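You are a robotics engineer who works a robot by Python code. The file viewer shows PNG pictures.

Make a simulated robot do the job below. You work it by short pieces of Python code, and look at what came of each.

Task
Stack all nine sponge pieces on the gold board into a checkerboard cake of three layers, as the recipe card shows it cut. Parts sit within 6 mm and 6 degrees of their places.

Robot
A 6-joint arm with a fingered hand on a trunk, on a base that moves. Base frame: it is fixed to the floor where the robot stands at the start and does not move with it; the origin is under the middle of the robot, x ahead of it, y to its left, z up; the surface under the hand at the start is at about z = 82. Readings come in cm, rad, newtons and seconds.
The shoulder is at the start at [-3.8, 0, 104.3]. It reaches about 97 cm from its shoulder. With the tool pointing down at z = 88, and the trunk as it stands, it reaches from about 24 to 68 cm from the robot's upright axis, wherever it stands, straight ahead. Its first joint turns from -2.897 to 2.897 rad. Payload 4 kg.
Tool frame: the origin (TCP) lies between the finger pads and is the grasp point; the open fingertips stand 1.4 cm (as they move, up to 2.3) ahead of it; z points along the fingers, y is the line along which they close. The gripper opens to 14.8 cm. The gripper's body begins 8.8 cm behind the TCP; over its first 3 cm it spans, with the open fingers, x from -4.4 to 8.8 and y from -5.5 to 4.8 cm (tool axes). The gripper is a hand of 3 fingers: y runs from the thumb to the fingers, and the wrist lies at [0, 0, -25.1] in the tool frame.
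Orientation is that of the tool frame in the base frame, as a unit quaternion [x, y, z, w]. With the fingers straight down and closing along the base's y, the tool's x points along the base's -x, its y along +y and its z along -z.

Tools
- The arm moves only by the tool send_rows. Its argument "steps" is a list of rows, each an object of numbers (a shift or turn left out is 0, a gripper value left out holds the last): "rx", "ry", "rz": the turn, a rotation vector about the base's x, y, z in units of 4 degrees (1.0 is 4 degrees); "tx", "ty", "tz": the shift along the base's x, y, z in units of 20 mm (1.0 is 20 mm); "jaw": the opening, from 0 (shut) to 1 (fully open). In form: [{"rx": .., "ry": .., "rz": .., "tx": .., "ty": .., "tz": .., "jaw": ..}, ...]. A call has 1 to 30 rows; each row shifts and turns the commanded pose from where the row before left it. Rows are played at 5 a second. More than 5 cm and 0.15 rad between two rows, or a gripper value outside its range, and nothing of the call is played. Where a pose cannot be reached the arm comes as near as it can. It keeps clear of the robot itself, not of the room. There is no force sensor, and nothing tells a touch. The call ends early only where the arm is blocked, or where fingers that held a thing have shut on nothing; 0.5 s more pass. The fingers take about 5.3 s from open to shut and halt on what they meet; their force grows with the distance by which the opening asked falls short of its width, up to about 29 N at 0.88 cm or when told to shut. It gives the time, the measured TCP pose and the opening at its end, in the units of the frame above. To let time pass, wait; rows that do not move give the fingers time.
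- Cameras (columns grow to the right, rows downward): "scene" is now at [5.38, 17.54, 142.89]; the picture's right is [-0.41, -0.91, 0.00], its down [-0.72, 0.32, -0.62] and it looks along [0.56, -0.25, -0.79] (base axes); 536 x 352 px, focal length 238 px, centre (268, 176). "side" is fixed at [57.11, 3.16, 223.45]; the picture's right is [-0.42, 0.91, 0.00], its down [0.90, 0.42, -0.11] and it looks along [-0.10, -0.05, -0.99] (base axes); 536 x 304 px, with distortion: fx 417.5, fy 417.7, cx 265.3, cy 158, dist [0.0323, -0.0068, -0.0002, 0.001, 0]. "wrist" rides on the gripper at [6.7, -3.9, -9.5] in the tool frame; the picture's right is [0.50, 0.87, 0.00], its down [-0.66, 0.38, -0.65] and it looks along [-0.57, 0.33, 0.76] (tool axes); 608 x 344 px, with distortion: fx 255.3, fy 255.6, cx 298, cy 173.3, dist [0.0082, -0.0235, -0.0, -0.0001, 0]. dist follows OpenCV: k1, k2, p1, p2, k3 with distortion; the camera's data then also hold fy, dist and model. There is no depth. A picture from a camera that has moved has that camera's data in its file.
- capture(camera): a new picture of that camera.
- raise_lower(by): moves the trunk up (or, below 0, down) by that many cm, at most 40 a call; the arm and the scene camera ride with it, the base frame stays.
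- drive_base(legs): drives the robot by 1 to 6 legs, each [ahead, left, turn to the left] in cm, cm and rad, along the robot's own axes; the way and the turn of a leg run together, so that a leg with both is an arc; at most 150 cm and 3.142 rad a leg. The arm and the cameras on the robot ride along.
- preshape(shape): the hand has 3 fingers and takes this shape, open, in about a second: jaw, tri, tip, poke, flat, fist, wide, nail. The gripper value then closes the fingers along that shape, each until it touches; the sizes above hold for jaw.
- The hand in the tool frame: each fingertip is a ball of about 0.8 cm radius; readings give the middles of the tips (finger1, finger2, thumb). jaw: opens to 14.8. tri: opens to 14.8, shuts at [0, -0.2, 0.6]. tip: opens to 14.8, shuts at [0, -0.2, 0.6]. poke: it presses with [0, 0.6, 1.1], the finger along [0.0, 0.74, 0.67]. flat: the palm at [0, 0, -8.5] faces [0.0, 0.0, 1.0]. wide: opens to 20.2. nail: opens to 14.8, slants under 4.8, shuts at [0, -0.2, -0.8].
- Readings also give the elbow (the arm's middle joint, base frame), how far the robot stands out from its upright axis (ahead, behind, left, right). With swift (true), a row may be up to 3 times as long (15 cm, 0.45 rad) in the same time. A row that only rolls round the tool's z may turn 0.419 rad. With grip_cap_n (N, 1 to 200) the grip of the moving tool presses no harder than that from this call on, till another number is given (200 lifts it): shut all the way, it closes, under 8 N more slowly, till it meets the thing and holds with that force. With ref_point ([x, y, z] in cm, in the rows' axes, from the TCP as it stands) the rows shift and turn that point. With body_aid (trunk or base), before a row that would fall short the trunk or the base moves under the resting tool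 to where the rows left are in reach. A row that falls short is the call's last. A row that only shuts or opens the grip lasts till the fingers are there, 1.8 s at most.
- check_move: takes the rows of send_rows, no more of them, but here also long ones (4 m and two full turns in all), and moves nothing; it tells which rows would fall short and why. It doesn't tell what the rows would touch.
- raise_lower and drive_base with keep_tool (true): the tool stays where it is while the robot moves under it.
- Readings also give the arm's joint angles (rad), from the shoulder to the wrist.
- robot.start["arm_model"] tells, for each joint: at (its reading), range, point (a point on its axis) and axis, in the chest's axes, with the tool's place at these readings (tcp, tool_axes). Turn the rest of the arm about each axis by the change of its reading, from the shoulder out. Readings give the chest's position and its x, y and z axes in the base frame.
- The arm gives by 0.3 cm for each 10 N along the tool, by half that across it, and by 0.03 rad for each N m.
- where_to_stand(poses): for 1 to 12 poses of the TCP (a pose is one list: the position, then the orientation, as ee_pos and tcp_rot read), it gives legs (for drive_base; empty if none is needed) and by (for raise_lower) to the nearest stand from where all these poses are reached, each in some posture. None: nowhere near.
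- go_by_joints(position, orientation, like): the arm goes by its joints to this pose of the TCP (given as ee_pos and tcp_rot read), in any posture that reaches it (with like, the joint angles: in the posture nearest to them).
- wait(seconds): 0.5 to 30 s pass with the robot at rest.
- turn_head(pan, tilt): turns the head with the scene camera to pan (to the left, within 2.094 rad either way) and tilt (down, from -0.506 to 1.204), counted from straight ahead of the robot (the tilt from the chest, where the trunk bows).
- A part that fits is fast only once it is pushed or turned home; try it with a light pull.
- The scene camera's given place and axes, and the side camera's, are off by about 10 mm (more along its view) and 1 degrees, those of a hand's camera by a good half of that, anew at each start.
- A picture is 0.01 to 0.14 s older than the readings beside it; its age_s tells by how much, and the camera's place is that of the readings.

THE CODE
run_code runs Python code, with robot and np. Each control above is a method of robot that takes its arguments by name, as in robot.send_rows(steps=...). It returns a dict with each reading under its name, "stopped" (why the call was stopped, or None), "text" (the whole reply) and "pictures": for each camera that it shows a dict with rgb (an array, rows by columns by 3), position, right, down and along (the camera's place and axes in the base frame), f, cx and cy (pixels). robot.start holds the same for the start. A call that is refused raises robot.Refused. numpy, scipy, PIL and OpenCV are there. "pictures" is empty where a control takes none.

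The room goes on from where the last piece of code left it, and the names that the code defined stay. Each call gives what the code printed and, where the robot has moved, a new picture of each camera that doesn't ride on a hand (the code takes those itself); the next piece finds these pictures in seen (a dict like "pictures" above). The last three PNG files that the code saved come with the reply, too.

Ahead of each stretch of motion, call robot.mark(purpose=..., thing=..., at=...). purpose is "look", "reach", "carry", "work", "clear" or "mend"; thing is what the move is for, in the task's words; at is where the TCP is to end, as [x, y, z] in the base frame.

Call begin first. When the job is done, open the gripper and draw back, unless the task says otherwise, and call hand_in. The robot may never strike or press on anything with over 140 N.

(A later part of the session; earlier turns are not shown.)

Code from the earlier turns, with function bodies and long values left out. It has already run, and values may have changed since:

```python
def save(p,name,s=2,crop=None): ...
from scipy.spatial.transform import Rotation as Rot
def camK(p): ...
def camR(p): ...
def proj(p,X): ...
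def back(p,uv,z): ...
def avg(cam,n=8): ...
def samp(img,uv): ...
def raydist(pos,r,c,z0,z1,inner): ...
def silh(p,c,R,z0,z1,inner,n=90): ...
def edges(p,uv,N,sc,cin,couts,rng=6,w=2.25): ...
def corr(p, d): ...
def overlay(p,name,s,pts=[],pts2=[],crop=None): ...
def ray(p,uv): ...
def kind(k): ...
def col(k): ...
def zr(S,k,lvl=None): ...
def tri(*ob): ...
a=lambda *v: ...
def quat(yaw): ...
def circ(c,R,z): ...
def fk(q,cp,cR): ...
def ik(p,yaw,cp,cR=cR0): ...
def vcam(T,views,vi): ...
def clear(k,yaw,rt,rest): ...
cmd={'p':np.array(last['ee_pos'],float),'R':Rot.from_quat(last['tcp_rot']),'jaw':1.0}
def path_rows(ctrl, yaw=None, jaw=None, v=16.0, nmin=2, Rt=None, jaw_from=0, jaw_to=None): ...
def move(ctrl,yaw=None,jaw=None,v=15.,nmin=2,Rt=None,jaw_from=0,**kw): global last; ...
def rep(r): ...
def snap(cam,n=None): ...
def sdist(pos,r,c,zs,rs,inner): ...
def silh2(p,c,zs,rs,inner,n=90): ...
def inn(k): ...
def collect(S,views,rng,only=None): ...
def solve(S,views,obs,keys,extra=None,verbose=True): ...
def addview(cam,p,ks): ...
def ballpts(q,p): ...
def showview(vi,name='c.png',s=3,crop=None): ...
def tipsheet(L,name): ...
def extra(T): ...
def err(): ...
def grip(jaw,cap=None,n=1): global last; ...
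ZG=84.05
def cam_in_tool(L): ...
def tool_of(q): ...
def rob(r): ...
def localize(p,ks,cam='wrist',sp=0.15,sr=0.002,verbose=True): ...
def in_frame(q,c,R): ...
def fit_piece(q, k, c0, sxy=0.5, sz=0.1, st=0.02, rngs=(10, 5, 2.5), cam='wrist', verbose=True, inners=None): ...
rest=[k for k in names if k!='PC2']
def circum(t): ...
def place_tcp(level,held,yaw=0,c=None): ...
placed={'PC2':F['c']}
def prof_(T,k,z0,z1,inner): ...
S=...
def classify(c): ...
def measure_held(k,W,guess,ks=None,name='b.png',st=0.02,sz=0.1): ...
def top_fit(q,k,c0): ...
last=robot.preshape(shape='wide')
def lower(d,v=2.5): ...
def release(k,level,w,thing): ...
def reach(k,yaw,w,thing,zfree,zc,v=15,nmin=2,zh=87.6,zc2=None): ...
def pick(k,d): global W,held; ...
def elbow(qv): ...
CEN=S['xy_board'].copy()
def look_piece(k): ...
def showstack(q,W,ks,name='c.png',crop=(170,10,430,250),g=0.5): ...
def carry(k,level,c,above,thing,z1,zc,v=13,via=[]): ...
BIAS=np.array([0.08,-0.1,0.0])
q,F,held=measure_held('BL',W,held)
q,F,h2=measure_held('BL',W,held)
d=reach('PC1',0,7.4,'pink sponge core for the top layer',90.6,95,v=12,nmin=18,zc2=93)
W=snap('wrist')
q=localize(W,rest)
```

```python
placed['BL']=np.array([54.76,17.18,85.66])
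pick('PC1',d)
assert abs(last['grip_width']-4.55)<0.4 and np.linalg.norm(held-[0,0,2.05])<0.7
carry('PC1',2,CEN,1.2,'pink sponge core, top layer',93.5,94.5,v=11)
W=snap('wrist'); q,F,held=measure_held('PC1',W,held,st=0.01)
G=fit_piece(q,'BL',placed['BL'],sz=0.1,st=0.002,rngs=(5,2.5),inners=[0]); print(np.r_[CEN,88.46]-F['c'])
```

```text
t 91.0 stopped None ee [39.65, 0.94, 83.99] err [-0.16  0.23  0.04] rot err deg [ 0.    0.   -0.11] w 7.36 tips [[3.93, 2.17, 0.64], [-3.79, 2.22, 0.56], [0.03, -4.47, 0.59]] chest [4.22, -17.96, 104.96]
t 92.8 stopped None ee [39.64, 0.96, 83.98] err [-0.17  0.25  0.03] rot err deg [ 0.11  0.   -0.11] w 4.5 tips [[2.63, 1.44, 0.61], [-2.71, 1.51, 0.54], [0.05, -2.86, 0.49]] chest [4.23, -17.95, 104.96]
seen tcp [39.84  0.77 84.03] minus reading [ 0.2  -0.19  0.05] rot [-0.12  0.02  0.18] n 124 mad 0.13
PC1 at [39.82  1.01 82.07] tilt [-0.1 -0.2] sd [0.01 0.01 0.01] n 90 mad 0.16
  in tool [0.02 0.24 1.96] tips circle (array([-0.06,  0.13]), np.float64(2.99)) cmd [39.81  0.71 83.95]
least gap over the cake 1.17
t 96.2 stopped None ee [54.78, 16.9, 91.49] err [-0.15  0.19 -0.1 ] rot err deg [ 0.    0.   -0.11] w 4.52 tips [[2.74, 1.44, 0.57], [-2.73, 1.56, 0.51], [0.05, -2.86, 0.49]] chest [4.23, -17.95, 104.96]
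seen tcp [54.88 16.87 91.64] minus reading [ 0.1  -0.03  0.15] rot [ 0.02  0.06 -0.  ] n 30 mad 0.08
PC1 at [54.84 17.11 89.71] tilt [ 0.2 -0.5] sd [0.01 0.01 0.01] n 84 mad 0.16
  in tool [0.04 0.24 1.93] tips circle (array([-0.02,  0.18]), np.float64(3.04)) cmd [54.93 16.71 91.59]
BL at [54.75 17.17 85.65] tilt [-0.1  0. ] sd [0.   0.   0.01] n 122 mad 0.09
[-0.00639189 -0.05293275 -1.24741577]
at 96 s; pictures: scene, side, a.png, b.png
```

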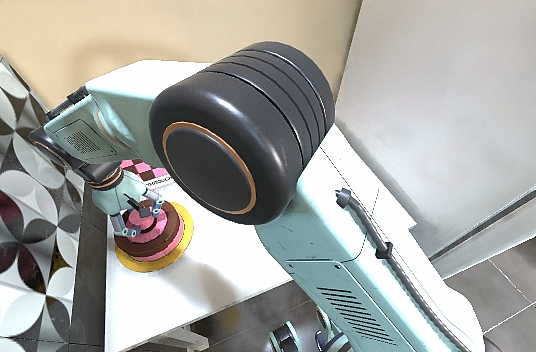

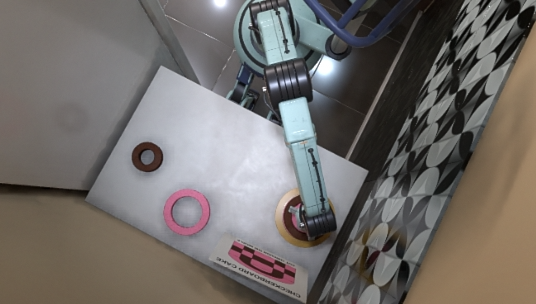

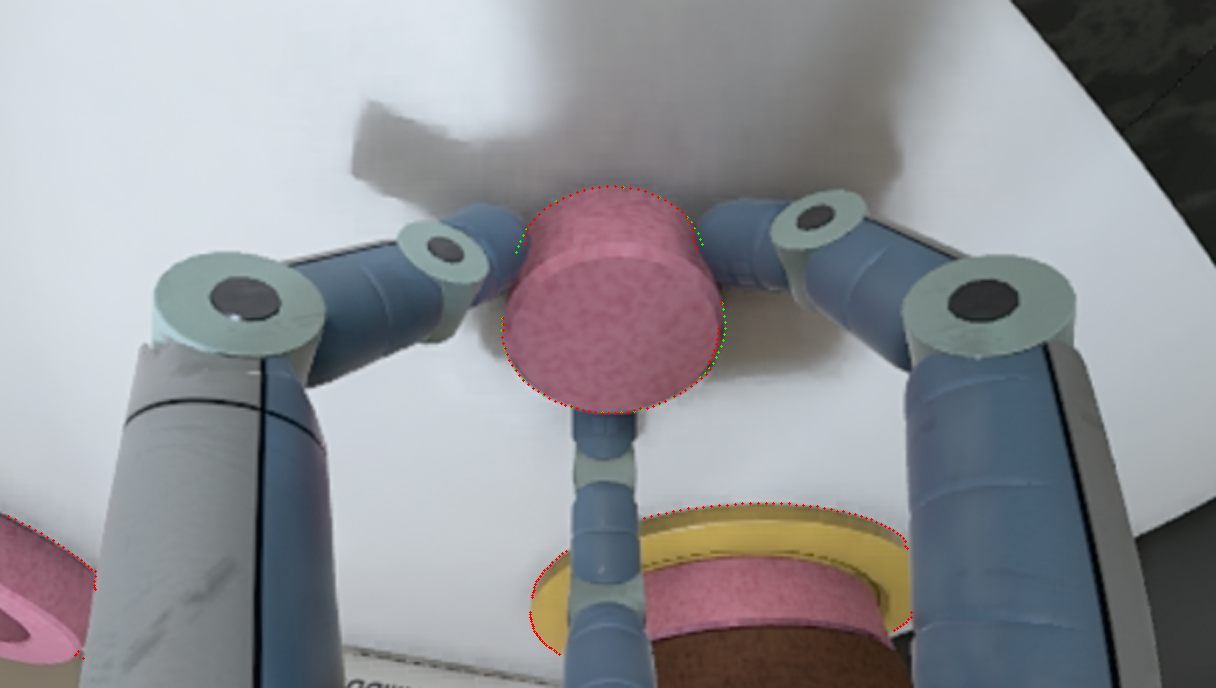

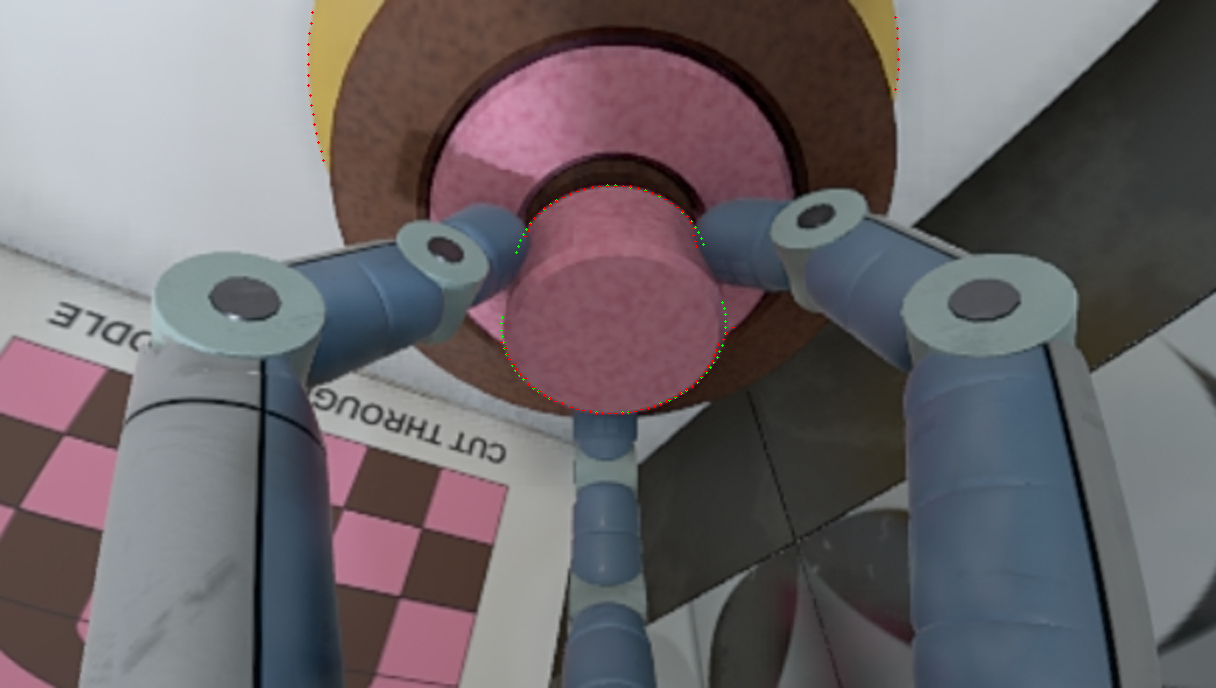

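```python
move([cmd['p']+[0,-0.04,-1.25]],v=2.5,nmin=4)
W,q,F=release('PC1',2,6.6,'pink sponge core, top layer')
assert np.linalg.norm(F['c']-np.r_[CEN,88.45])<0.3
d=reach('BM2',0,12.0,'brown middle sponge ring for the top layer',93,97.5,v=16,zc2=93)
```

```text
t 97.3 stopped None ee [54.98, 16.93, 90.35] err [0.05 0.26 0.01] rot err deg [ 0.    0.   -0.11] w 4.35 tips [[2.59, 1.52, 0.53], [-2.7, 1.55, 0.59], [0.03, -2.92, 0.54]] chest [4.23, -17.95, 104.96]
t 98.5 stopped None ee [54.91, 16.85, 90.21] err [-0.02  0.18 -0.13] rot err deg [ 0.11  0.   -0.11] w 6.65 tips [[3.52, 2.02, 0.64], [-3.64, 1.99, 0.58], [0.0, -4.16, 0.56]] chest [4.23, -17.96, 104.96]
seen tcp [54.94 16.81 90.35] minus reading [ 0.03 -0.04  0.14] rot [-0.07  0.05  0.01] n 26 mad 0.08
PC1 at [54.91 17.04 88.46] tilt [ 0.  -0.1] sd [0.01 0.01 0.01] n 65 mad 0.08
t 102.9 stopped None ee [59.31, -38.74, 87.43] err [ 0.06  0.11 -0.17] rot err deg [ 0.11  0.   -0.11] w 11.76 tips [[5.76, 3.41, 0.58], [-5.93, 3.45, 0.61], [-0.07, -6.76, 0.6]] chest [4.23, -17.96, 104.96]
seen tcp [ 59.4  -38.75  87.51] minus reading [ 0.09 -0.01  0.08] rot [-0.12 -0.04  0.08] n 296 mad 0.16
BM2 at [ 59.25 -38.85  82.02] tilt [-0.1 -0. ] sd [0.   0.   0.01] n 233 mad 0.12
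to go [-0.16 -0.1  -3.44] tips circle (array([-0.1 ,  0.01]), np.float64(6.77))
at 103 s; pictures: scene, side, a.png, b.png
```

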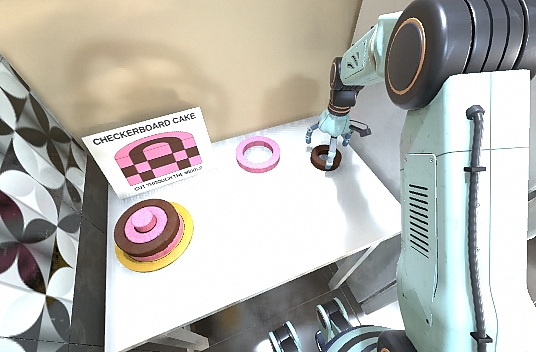

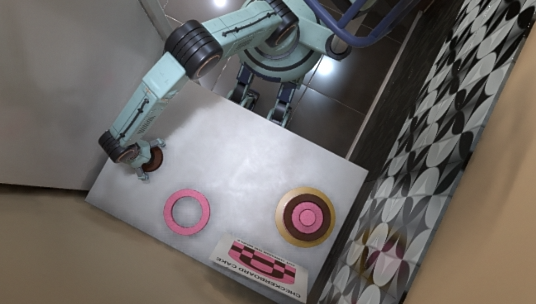

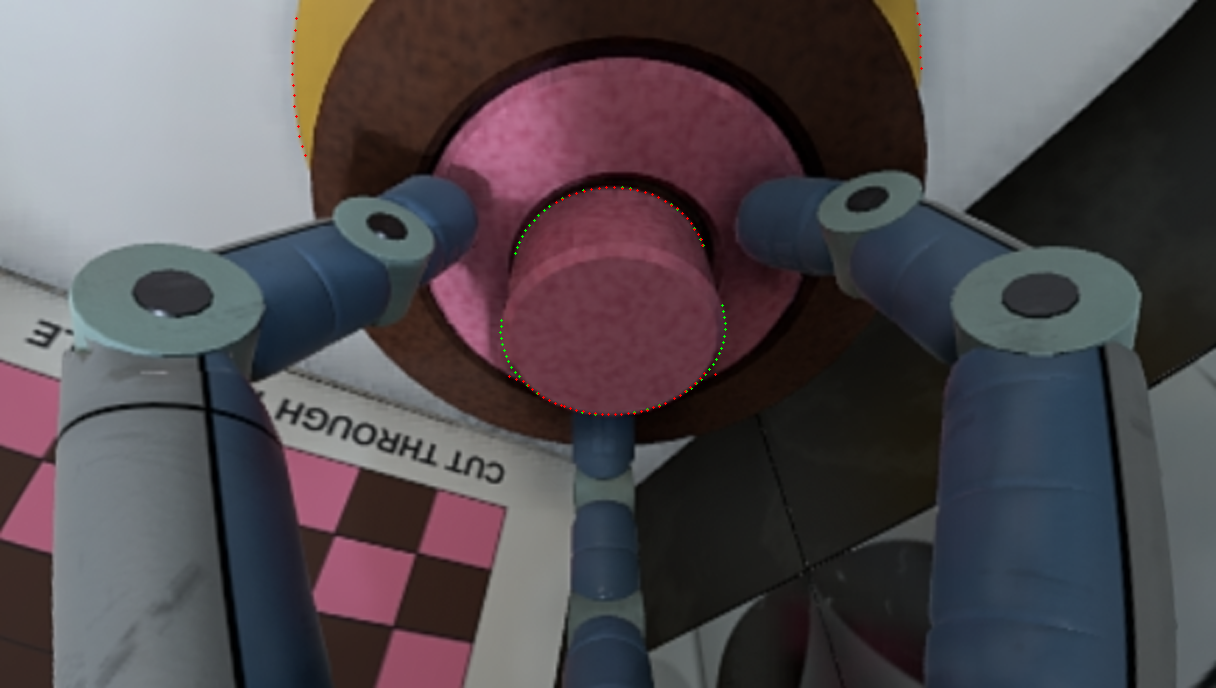

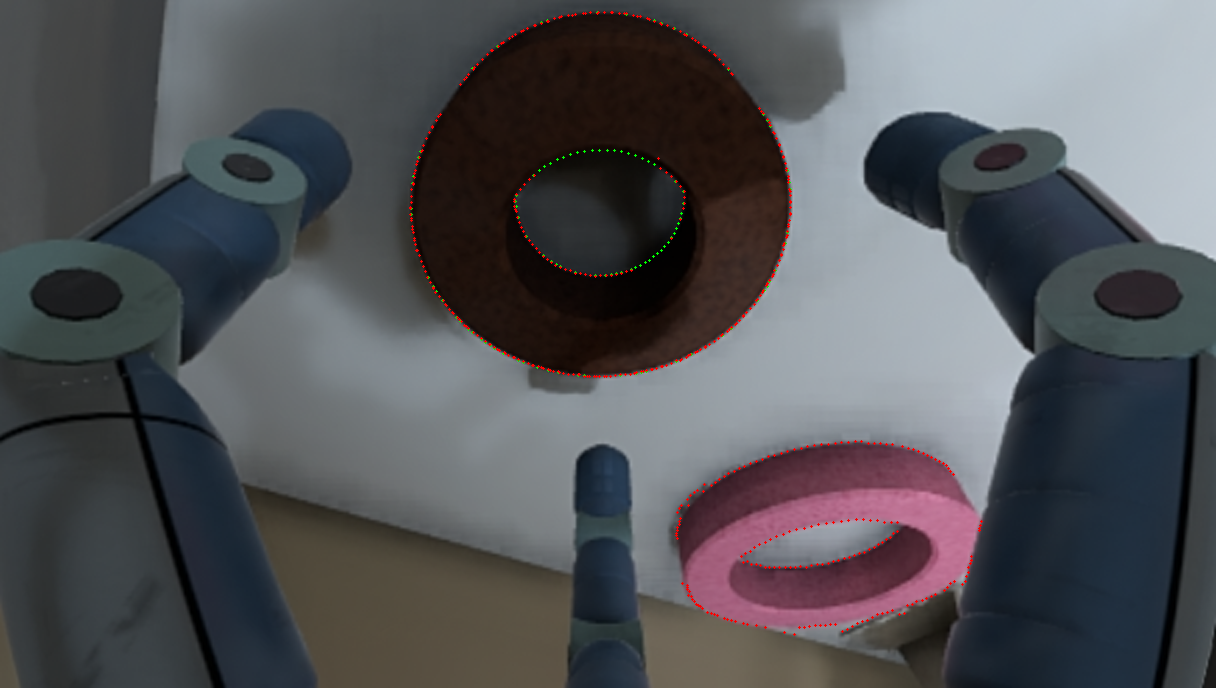

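```python
pick('BM2',d)
assert abs(last['grip_width']-9.4)<0.4 and np.linalg.norm(held-[0,0,2.05])<0.7
carry('BM2',2,placed['PC1'],3.6,'brown middle sponge ring, top layer',94,98.5,v=14)
W=snap('wrist'); q,F,held=measure_held('BM2',W,held)
G=fit_piece(q,'BL',placed['BL'],sz=0.1,st=0.002,rngs=(5,2.5),inners=[0]); print(placed['PC1']-F['c'])
showstack(q,W,['PC1'])
```

```text
t 104.0 stopped None ee [59.07, -38.65, 84.23] err [-0.02  0.3   0.07] rot err deg [ 0.11  0.   -0.11] w 11.76 tips [[5.76, 3.41, 0.58], [-5.93, 3.45, 0.61], [-0.07, -6.76, 0.6]] chest [4.24, -17.96, 104.96]
t 105.8 stopped None ee [59.06, -38.64, 84.25] err [-0.03  0.31  0.09] rot err deg [ 0.    0.   -0.11] w 9.45 tips [[4.69, 2.56, 0.63], [-4.87, 2.66, 0.58], [0.0, -5.64, 0.64]] chest [4.23, -17.95, 104.96]
seen tcp [ 59.13 -38.68  84.18] minus reading [ 0.07 -0.04 -0.07] rot [-0.02 -0.12 -0.02] n 152 mad 0.2
BM2 at [ 59.27 -38.8   81.95] tilt [-0.  -0.1] sd [0.   0.   0.01] n 215 mad 0.14
  in tool [-0.13 -0.13  2.23] tips circle (array([-0.12, -0.13]), np.float64(5.51)) cmd [ 59.09 -38.95  84.16]
least gap over the cake 0.77
t 111.0 stopped None ee [54.89, 17.25, 94.19] err [ 0.02  0.18 -0.07] rot err deg [ 0.    0.   -0.11] w 9.42 tips [[4.5, 2.55, 0.55], [-4.8, 2.79, 0.61], [0.0, -5.64, 0.64]] chest [4.23, -17.96, 104.96]
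seen tcp [54.92 17.23 94.21] minus reading [ 0.03 -0.02  0.02] rot [-0.01  0.    0.05] n 32 mad 0.1
BM2 at [55.06 17.15 91.97] tilt [ 0.  -0.1] sd [0.01 0.   0.01] n 146 mad 0.14
  in tool [-0.14 -0.08  2.24] tips circle (array([-0.22, -0.19]), np.float64(5.46)) cmd [54.87 17.07 94.26]
BL at [54.77 17.2  85.68] tilt [0. 0.] sd [0.01 0.01 0.03] n 49 mad 0.1
[-0.15074199 -0.1059102  -3.50965657]
at 111 s; pictures: scene, side, a.png, b.png, c.png
```

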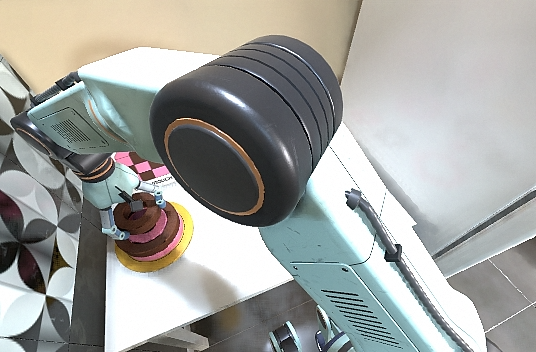

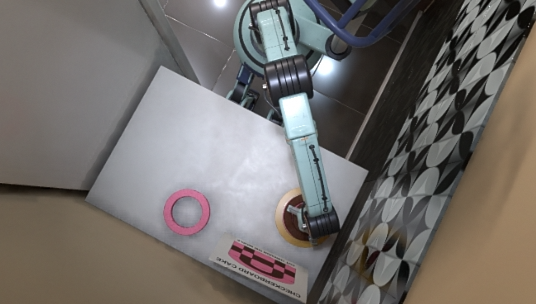

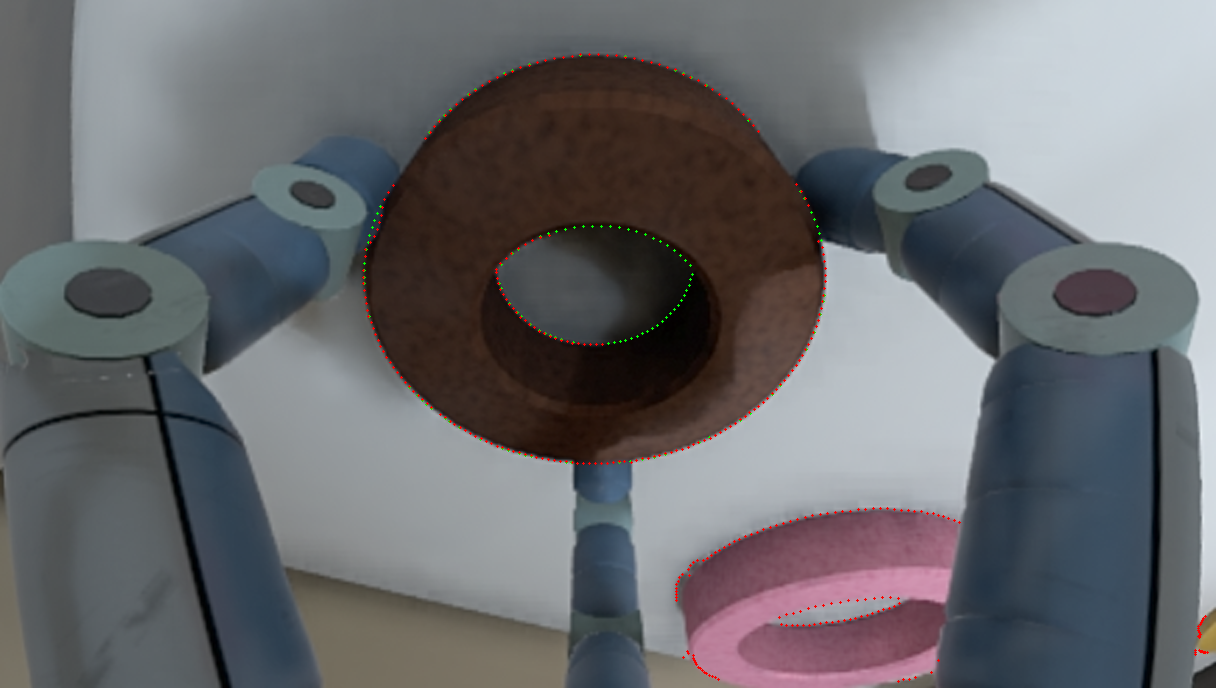

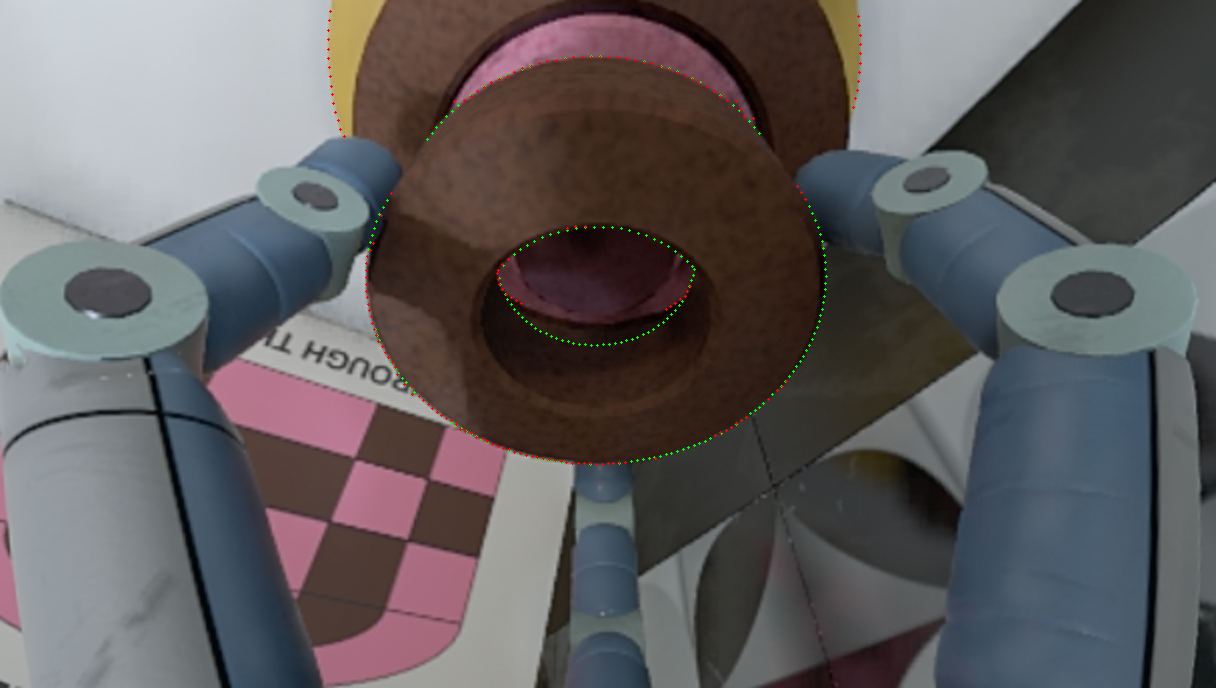

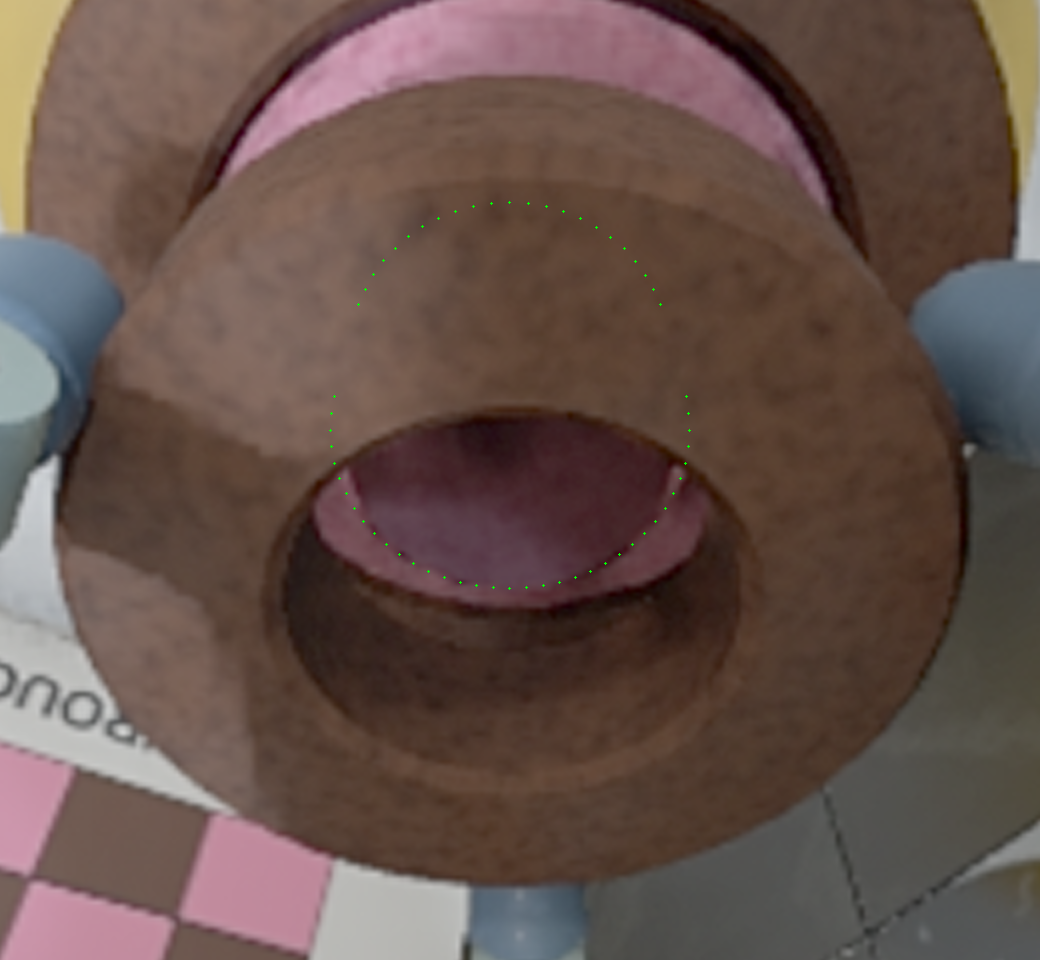

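```python
lower([-0.17,-0.12,-3.54])
W=snap('wrist'); q,F,h2=measure_held('BM2',W,held)
for yw in (-10,0,10):
    print(yw,[(S['xy_PL2']+10.2*np.array([np.cos(np.radians(a_+yw)),np.sin(np.radians(a_+yw))])).round(1).tolist() for a_ in (30,150,270)])
```

```text
t 112.9 stopped None ee [54.57, 17.19, 90.76] err [-0.13  0.24  0.04] rot err deg [ 0.    0.   -0.11] w 9.42 tips [[4.5, 2.55, 0.55], [-4.8, 2.79, 0.61], [0.0, -5.64, 0.64]] chest [4.23, -17.95, 104.96]
seen tcp [54.63 17.11 90.73] minus reading [ 0.06 -0.08 -0.03] rot [-0.03  0.08  0.04] n 29 mad 0.09
BM2 at [54.72 17.05 88.58] tilt [-0.8  1.2] sd [0.01 0.01 0.02] n 94 mad 0.2
  in tool [-0.09 -0.07  2.15] tips circle (array([-0.22, -0.19]), np.float64(5.46)) cmd [54.7  16.95 90.72]
-10 [[79.4, -15.4], [62.0, -12.3], [68.1, -28.9]]
0 [[78.7, -13.8], [61.0, -13.8], [69.8, -29.1]]
10 [[77.7, -12.3], [60.3, -15.4], [71.6, -28.9]]
at 113 s; pictures: scene, side, b.png
```

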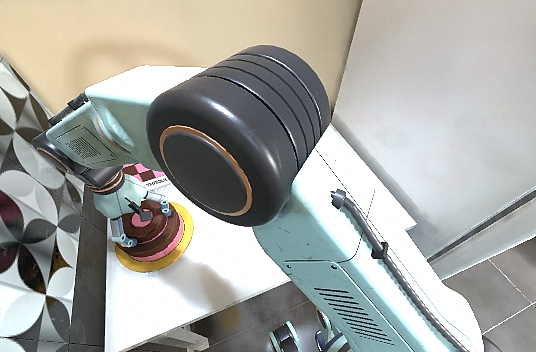

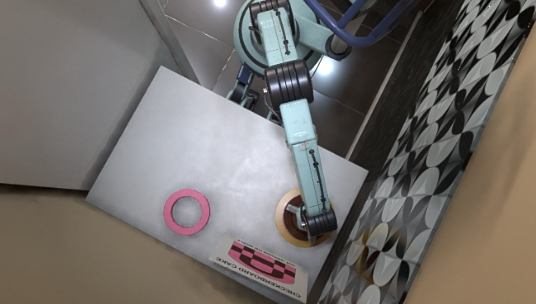

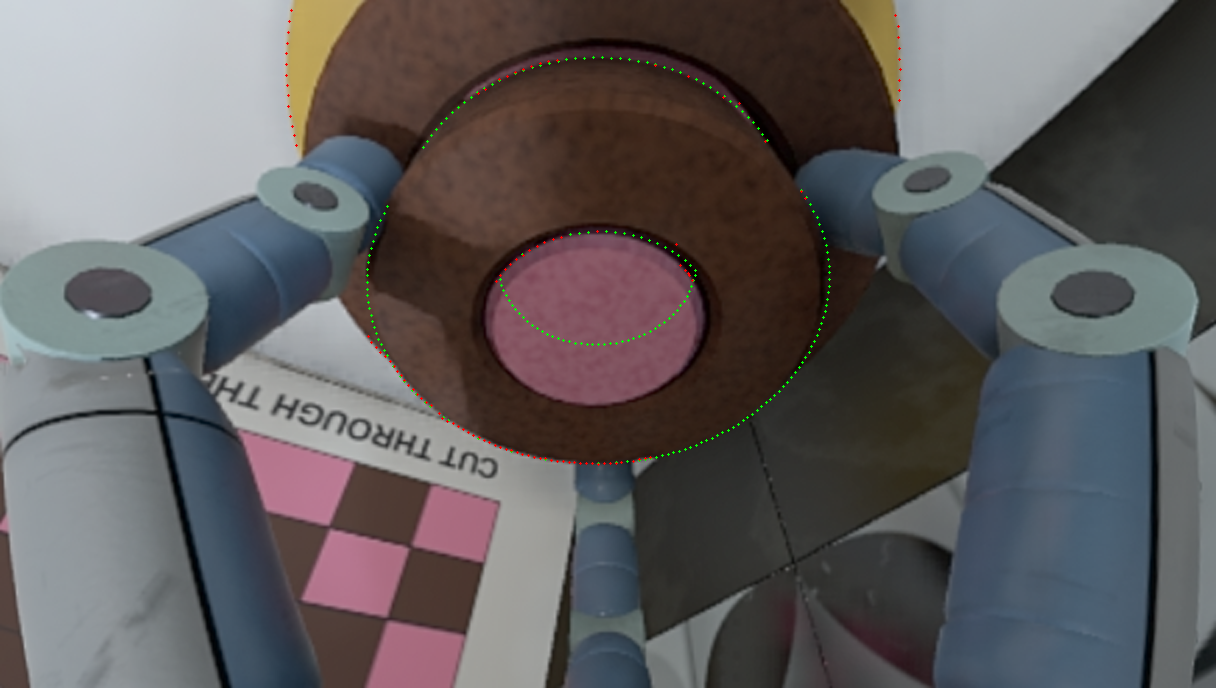

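```python
release('BM2',2,11.6,'brown middle sponge ring, top layer')
x,y=S['xy_PL2']; p=cmd['p']
robot.mark(purpose='reach',thing='large pink sponge ring for the top layer',at=[float(x),float(y),ZG])
move([[p[0],p[1],94.7],[p[0],p[1],97.5],[59,-16,95],[x,y,92],[x,y,87.6]],yaw=0,jaw=16.9/20.2,v=15)
d=look_piece('PL2')
```

```text
t 114.1 stopped None ee [54.57, 17.19, 90.78] err [-0.13  0.24  0.06] rot err deg [ 0.11  0.   -0.11] w 11.53 tips [[5.69, 3.28, 0.53], [-5.71, 3.31, 0.57], [-0.01, -6.52, 0.66]] chest [4.23, -17.96, 104.96]
seen tcp [54.62 17.1  90.73] minus reading [ 0.05 -0.09 -0.05] rot [-0.13  0.07  0.05] n 25 mad 0.11
BM2 at [54.74 17.03 88.43] tilt [-0.4  0.3] sd [0.01 0.01 0.02] n 82 mad 0.11
t 118.1 stopped None ee [69.82, -18.57, 87.53] err [-0.03  0.32 -0.07] rot err deg [ 0.11  0.   -0.11] w 17.06 tips [[8.07, 4.65, 0.03], [-7.96, 4.6, -0.14], [-0.02, -9.22, 0.02]] chest [4.23, -17.96, 104.96]
seen tcp [ 69.8  -18.63  87.59] minus reading [-0.02 -0.06  0.06] rot [-0.06 -0.02  0.02] n 127 mad 0.14
PL2 at [ 69.85 -18.89  82.02] tilt [-0.   0.1] sd [0. 0. 0.] n 279 mad 0.11
to go [ 0.05 -0.26 -3.52] tips circle (array([0.07, 0.02]), np.float64(9.24))
at 118 s; pictures: scene, side, a.png, b.png
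```

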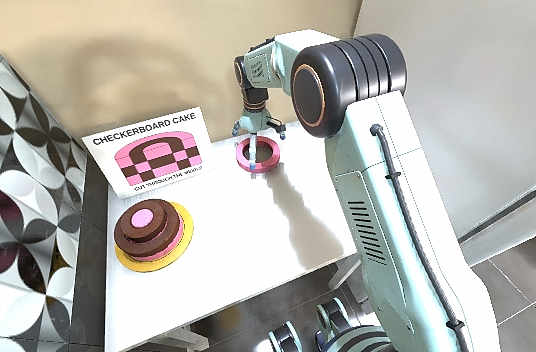

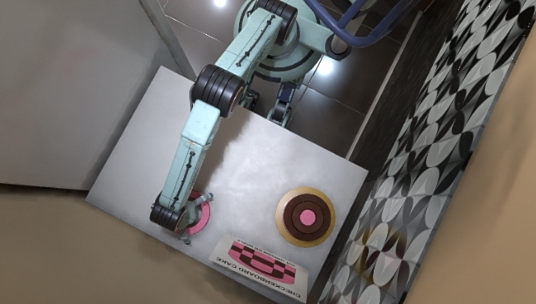

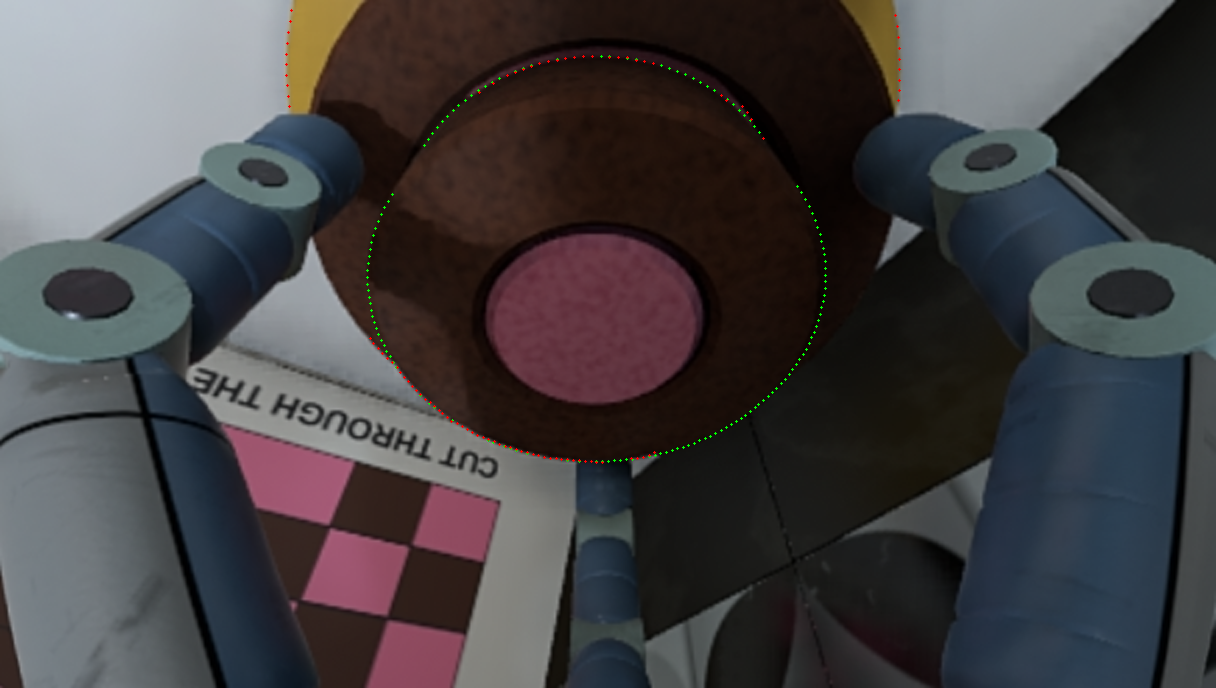

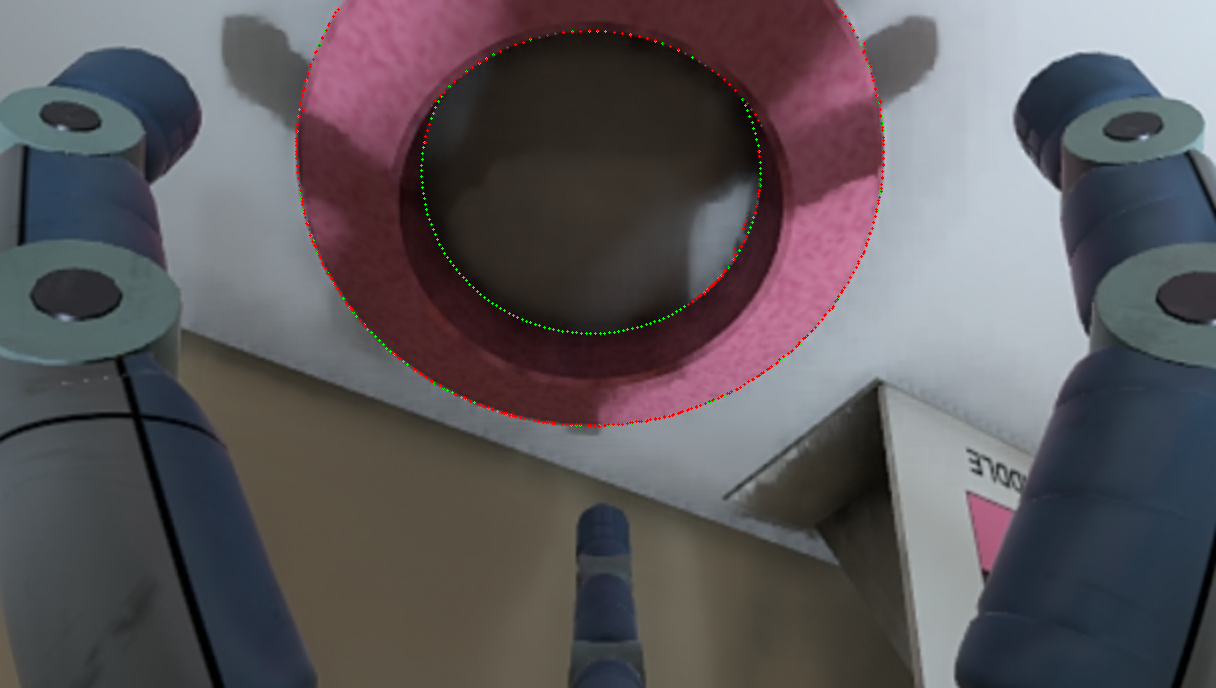

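```python
pick('PL2',d)
assert abs(last['grip_width']-14.55)<0.4 and np.linalg.norm(held-[0,0,2.05])<0.7
BIAS=np.array([0.03,-0.15,0.02]); placed['BM2']=np.array([54.76,17.03,88.45])
carry('PL2',2,placed['BM2'],3.7,'large pink sponge ring, top layer',92,98.5,v=13,via=[[59,-16,97]])
W=snap('wrist'); q,F,held=measure_held('PL2',W,held)
G=fit_piece(q,'PC1',placed['PC1'],sz=0.1,st=0.002,rngs=(5,2.5),inners=[0])
G2=fit_piece(q,'BM2',placed['BM2'],sz=0.1,st=0.002,rngs=(5,2.5),inners=[0])
print(placed['BM2']-F['c']); showstack(q,W,['BM2','PC1'],crop=(150,0,450,250),g=0.6)
```

```text
t 119.2 stopped None ee [69.83, -18.94, 84.09] err [-0.07  0.21  0.01] rot err deg [ 0.11  0.   -0.11] w 17.06 tips [[8.07, 4.65, 0.03], [-7.96, 4.6, -0.14], [-0.02, -9.22, 0.02]] chest [4.24, -17.96, 104.96]
t 120.9 stopped None ee [69.81, -18.96, 84.08] err [-0.09  0.19 -0.  ] rot err deg [ 0.11 -0.11 -0.11] w 14.56 tips [[6.91, 3.95, 0.63], [-7.09, 4.12, 0.52], [-0.02, -8.24, 0.55]] chest [4.21, -17.95, 104.96]
seen tcp [ 69.9  -19.1   84.23] minus reading [ 0.09 -0.14  0.15] rot [-0.11  0.11  0.07] n 6 mad 0.0
PL2 at [ 69.99 -19.1   82.04] tilt [-0.1  0.1] sd [0. 0. 0.] n 252 mad 0.13
  in tool [-0.09  0.    2.18] tips circle (array([-0.14, -0.11]), np.float64(8.13)) cmd [ 69.9  -19.15  84.08]
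least gap over the cake 0.89
t 125.5 stopped None ee [54.49, 17.2, 94.31] err [-0.21  0.32 -0.02] rot err deg [ 0.    0.   -0.11] w 14.49 tips [[7.01, 4.04, 0.58], [-7.16, 4.06, 0.54], [0.0, -8.14, 0.56]] chest [4.24, -17.95, 104.96]
seen tcp [54.69 16.96 94.38] minus reading [ 0.2  -0.24  0.07] rot [-0.02  0.05  0.08] n 6 mad 0.0
PL2 at [54.75 17.1  91.93] tilt [3.6 0.3] sd [0. 0. 0.] n 357 mad 0.16
  in tool [-0.06  0.13  2.45] tips circle (array([-0.08,  0.01]), np.float64(8.15)) cmd [54.7  16.88 94.33]
PC1 at [54.99 16.88 88.31] tilt [ 0. -0.] sd [0.03 0.02 0.04] n 59 mad 0.25
BM2 at [54.81 16.83 88.49] tilt [-0.  0.] sd [0.02 0.01 0.02] n 99 mad 0.47
[ 0.01138482 -0.0661046  -3.48493555]
at 126 s; pictures: scene, side, a.png, b.png, c.png
```

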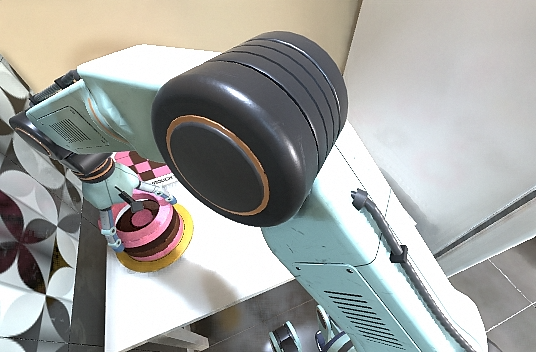

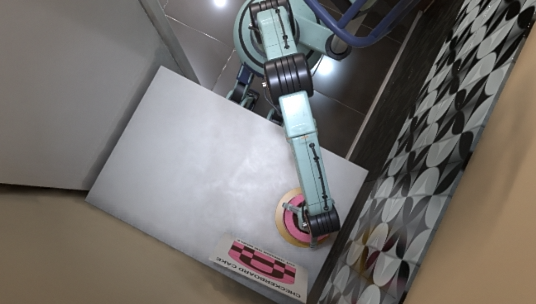

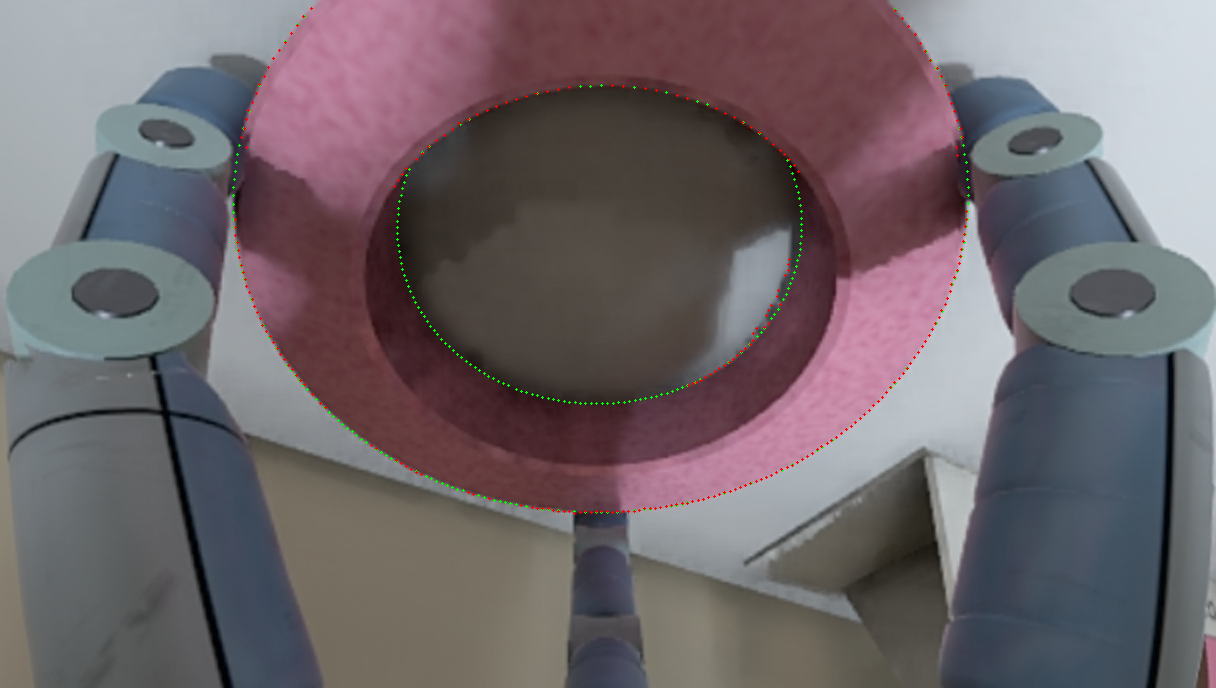

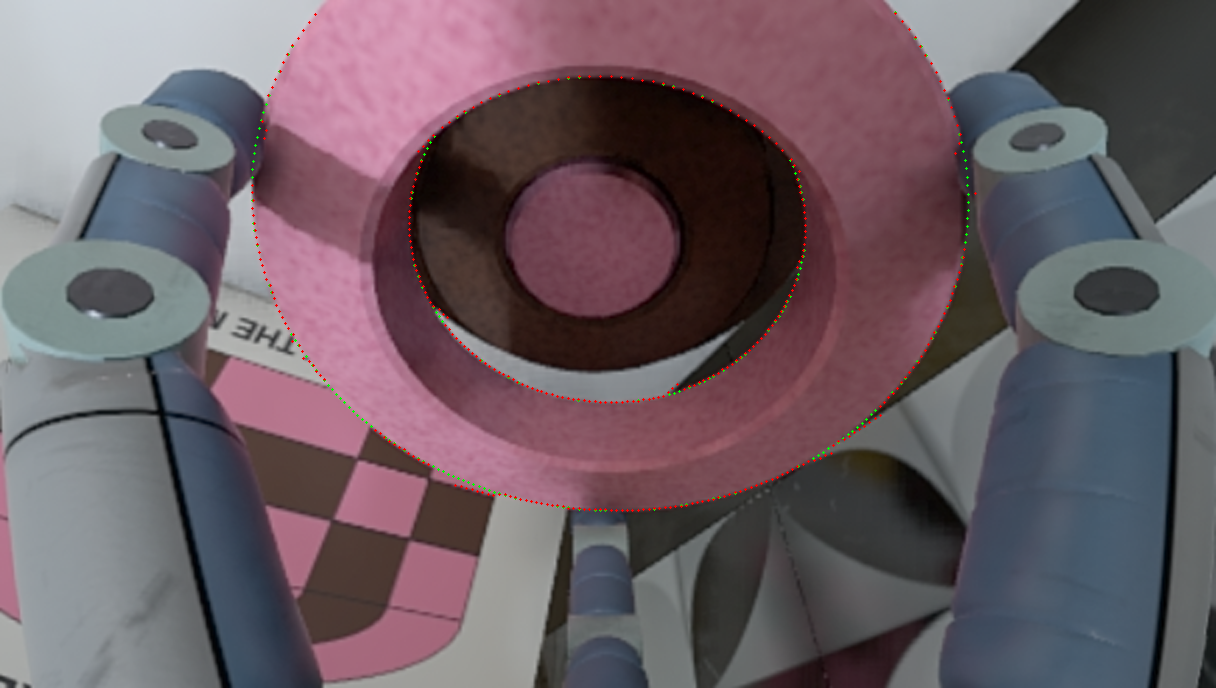

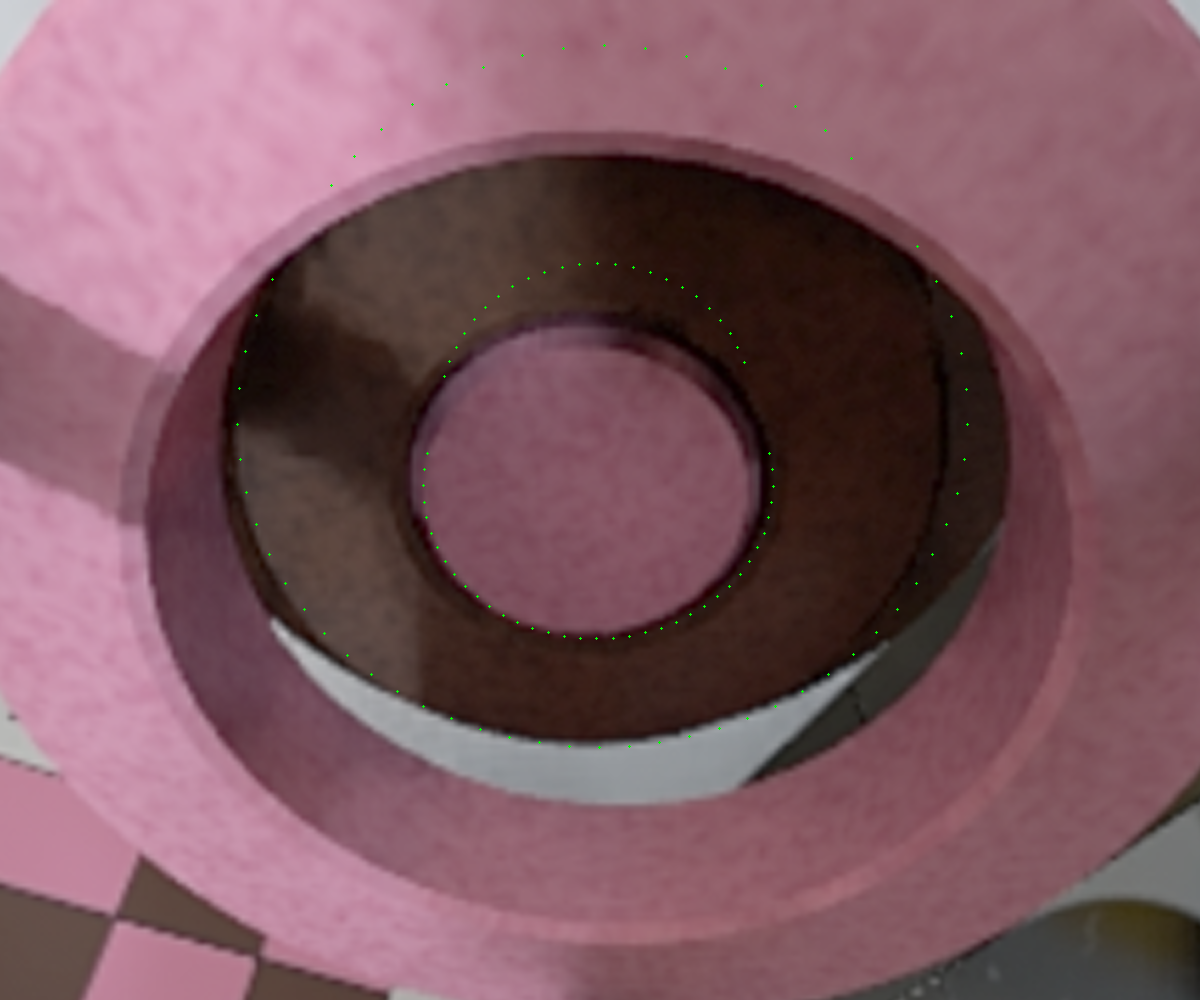

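```python
dR=Rot.from_rotvec([-F['tilt'][0],-F['tilt'][1],0]); off=q['tcp']-F['c']
dp=dR.apply(off)-off+[0.07,-0.26,-0.3]; print(dp)
move([cmd['p']+dp],Rt=dR*cmd['R'],nmin=4)
W=snap('wrist'); q=localize(W,rest)
F=fit_piece(q,'PL2',q['tcp']+q['Rt'].apply(held),sz=0.2,st=0.05); print(q['Rt'].inv().apply(F['c']-q['tcp']))
G=fit_piece(q,'PC1',placed['PC1'],sz=0.1,st=0.002,rngs=(8,5,2.5),inners=[0])
G2=fit_piece(q,'BM2',G['c']+[-0.1,0,0],sz=0.1,st=0.002,rngs=(4,2.5),inners=[0])
g=dict(W); g['rgb']=np.clip(255*(W['rgbf']/255)**0.6,0,255).astype(np.uint8); overlay(g,'c.png',3,F['mod']+G2['mod'],G2['edges'],(40,0,570,280))
```

```text
[ 0.05566482 -0.10736758 -0.29692461]
t 126.6 stopped None ee [54.79, 17.02, 94.15] err [0.04 0.25 0.11] rot err deg [ 0.02 -0.24 -0.11] w 14.48 tips [[7.01, 4.04, 0.58], [-7.16, 4.06, 0.54], [0.0, -8.14, 0.56]] chest [4.23, -17.95, 104.96]
seen tcp [54.74 16.89 94.07] minus reading [-0.05 -0.13 -0.08] rot [-0.08  0.15 -0.  ] n 6 mad 0.0
PL2 at [54.82 16.87 91.61] tilt [ 0.2 -0.2] sd [0. 0. 0.] n 344 mad 0.15
[-0.06403668  0.13893848  2.45978026]
PC1 at [54.95 17.03 88.16] tilt [-0. -0.] sd [0.03 0.02 0.05] n 62 mad 0.28
BM2 at [54.6  16.9  88.55] tilt [-0.  0.] sd [0.01 0.02 0.02] n 91 mad 0.44
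at 127 s; pictures: scene, side, c.png
```

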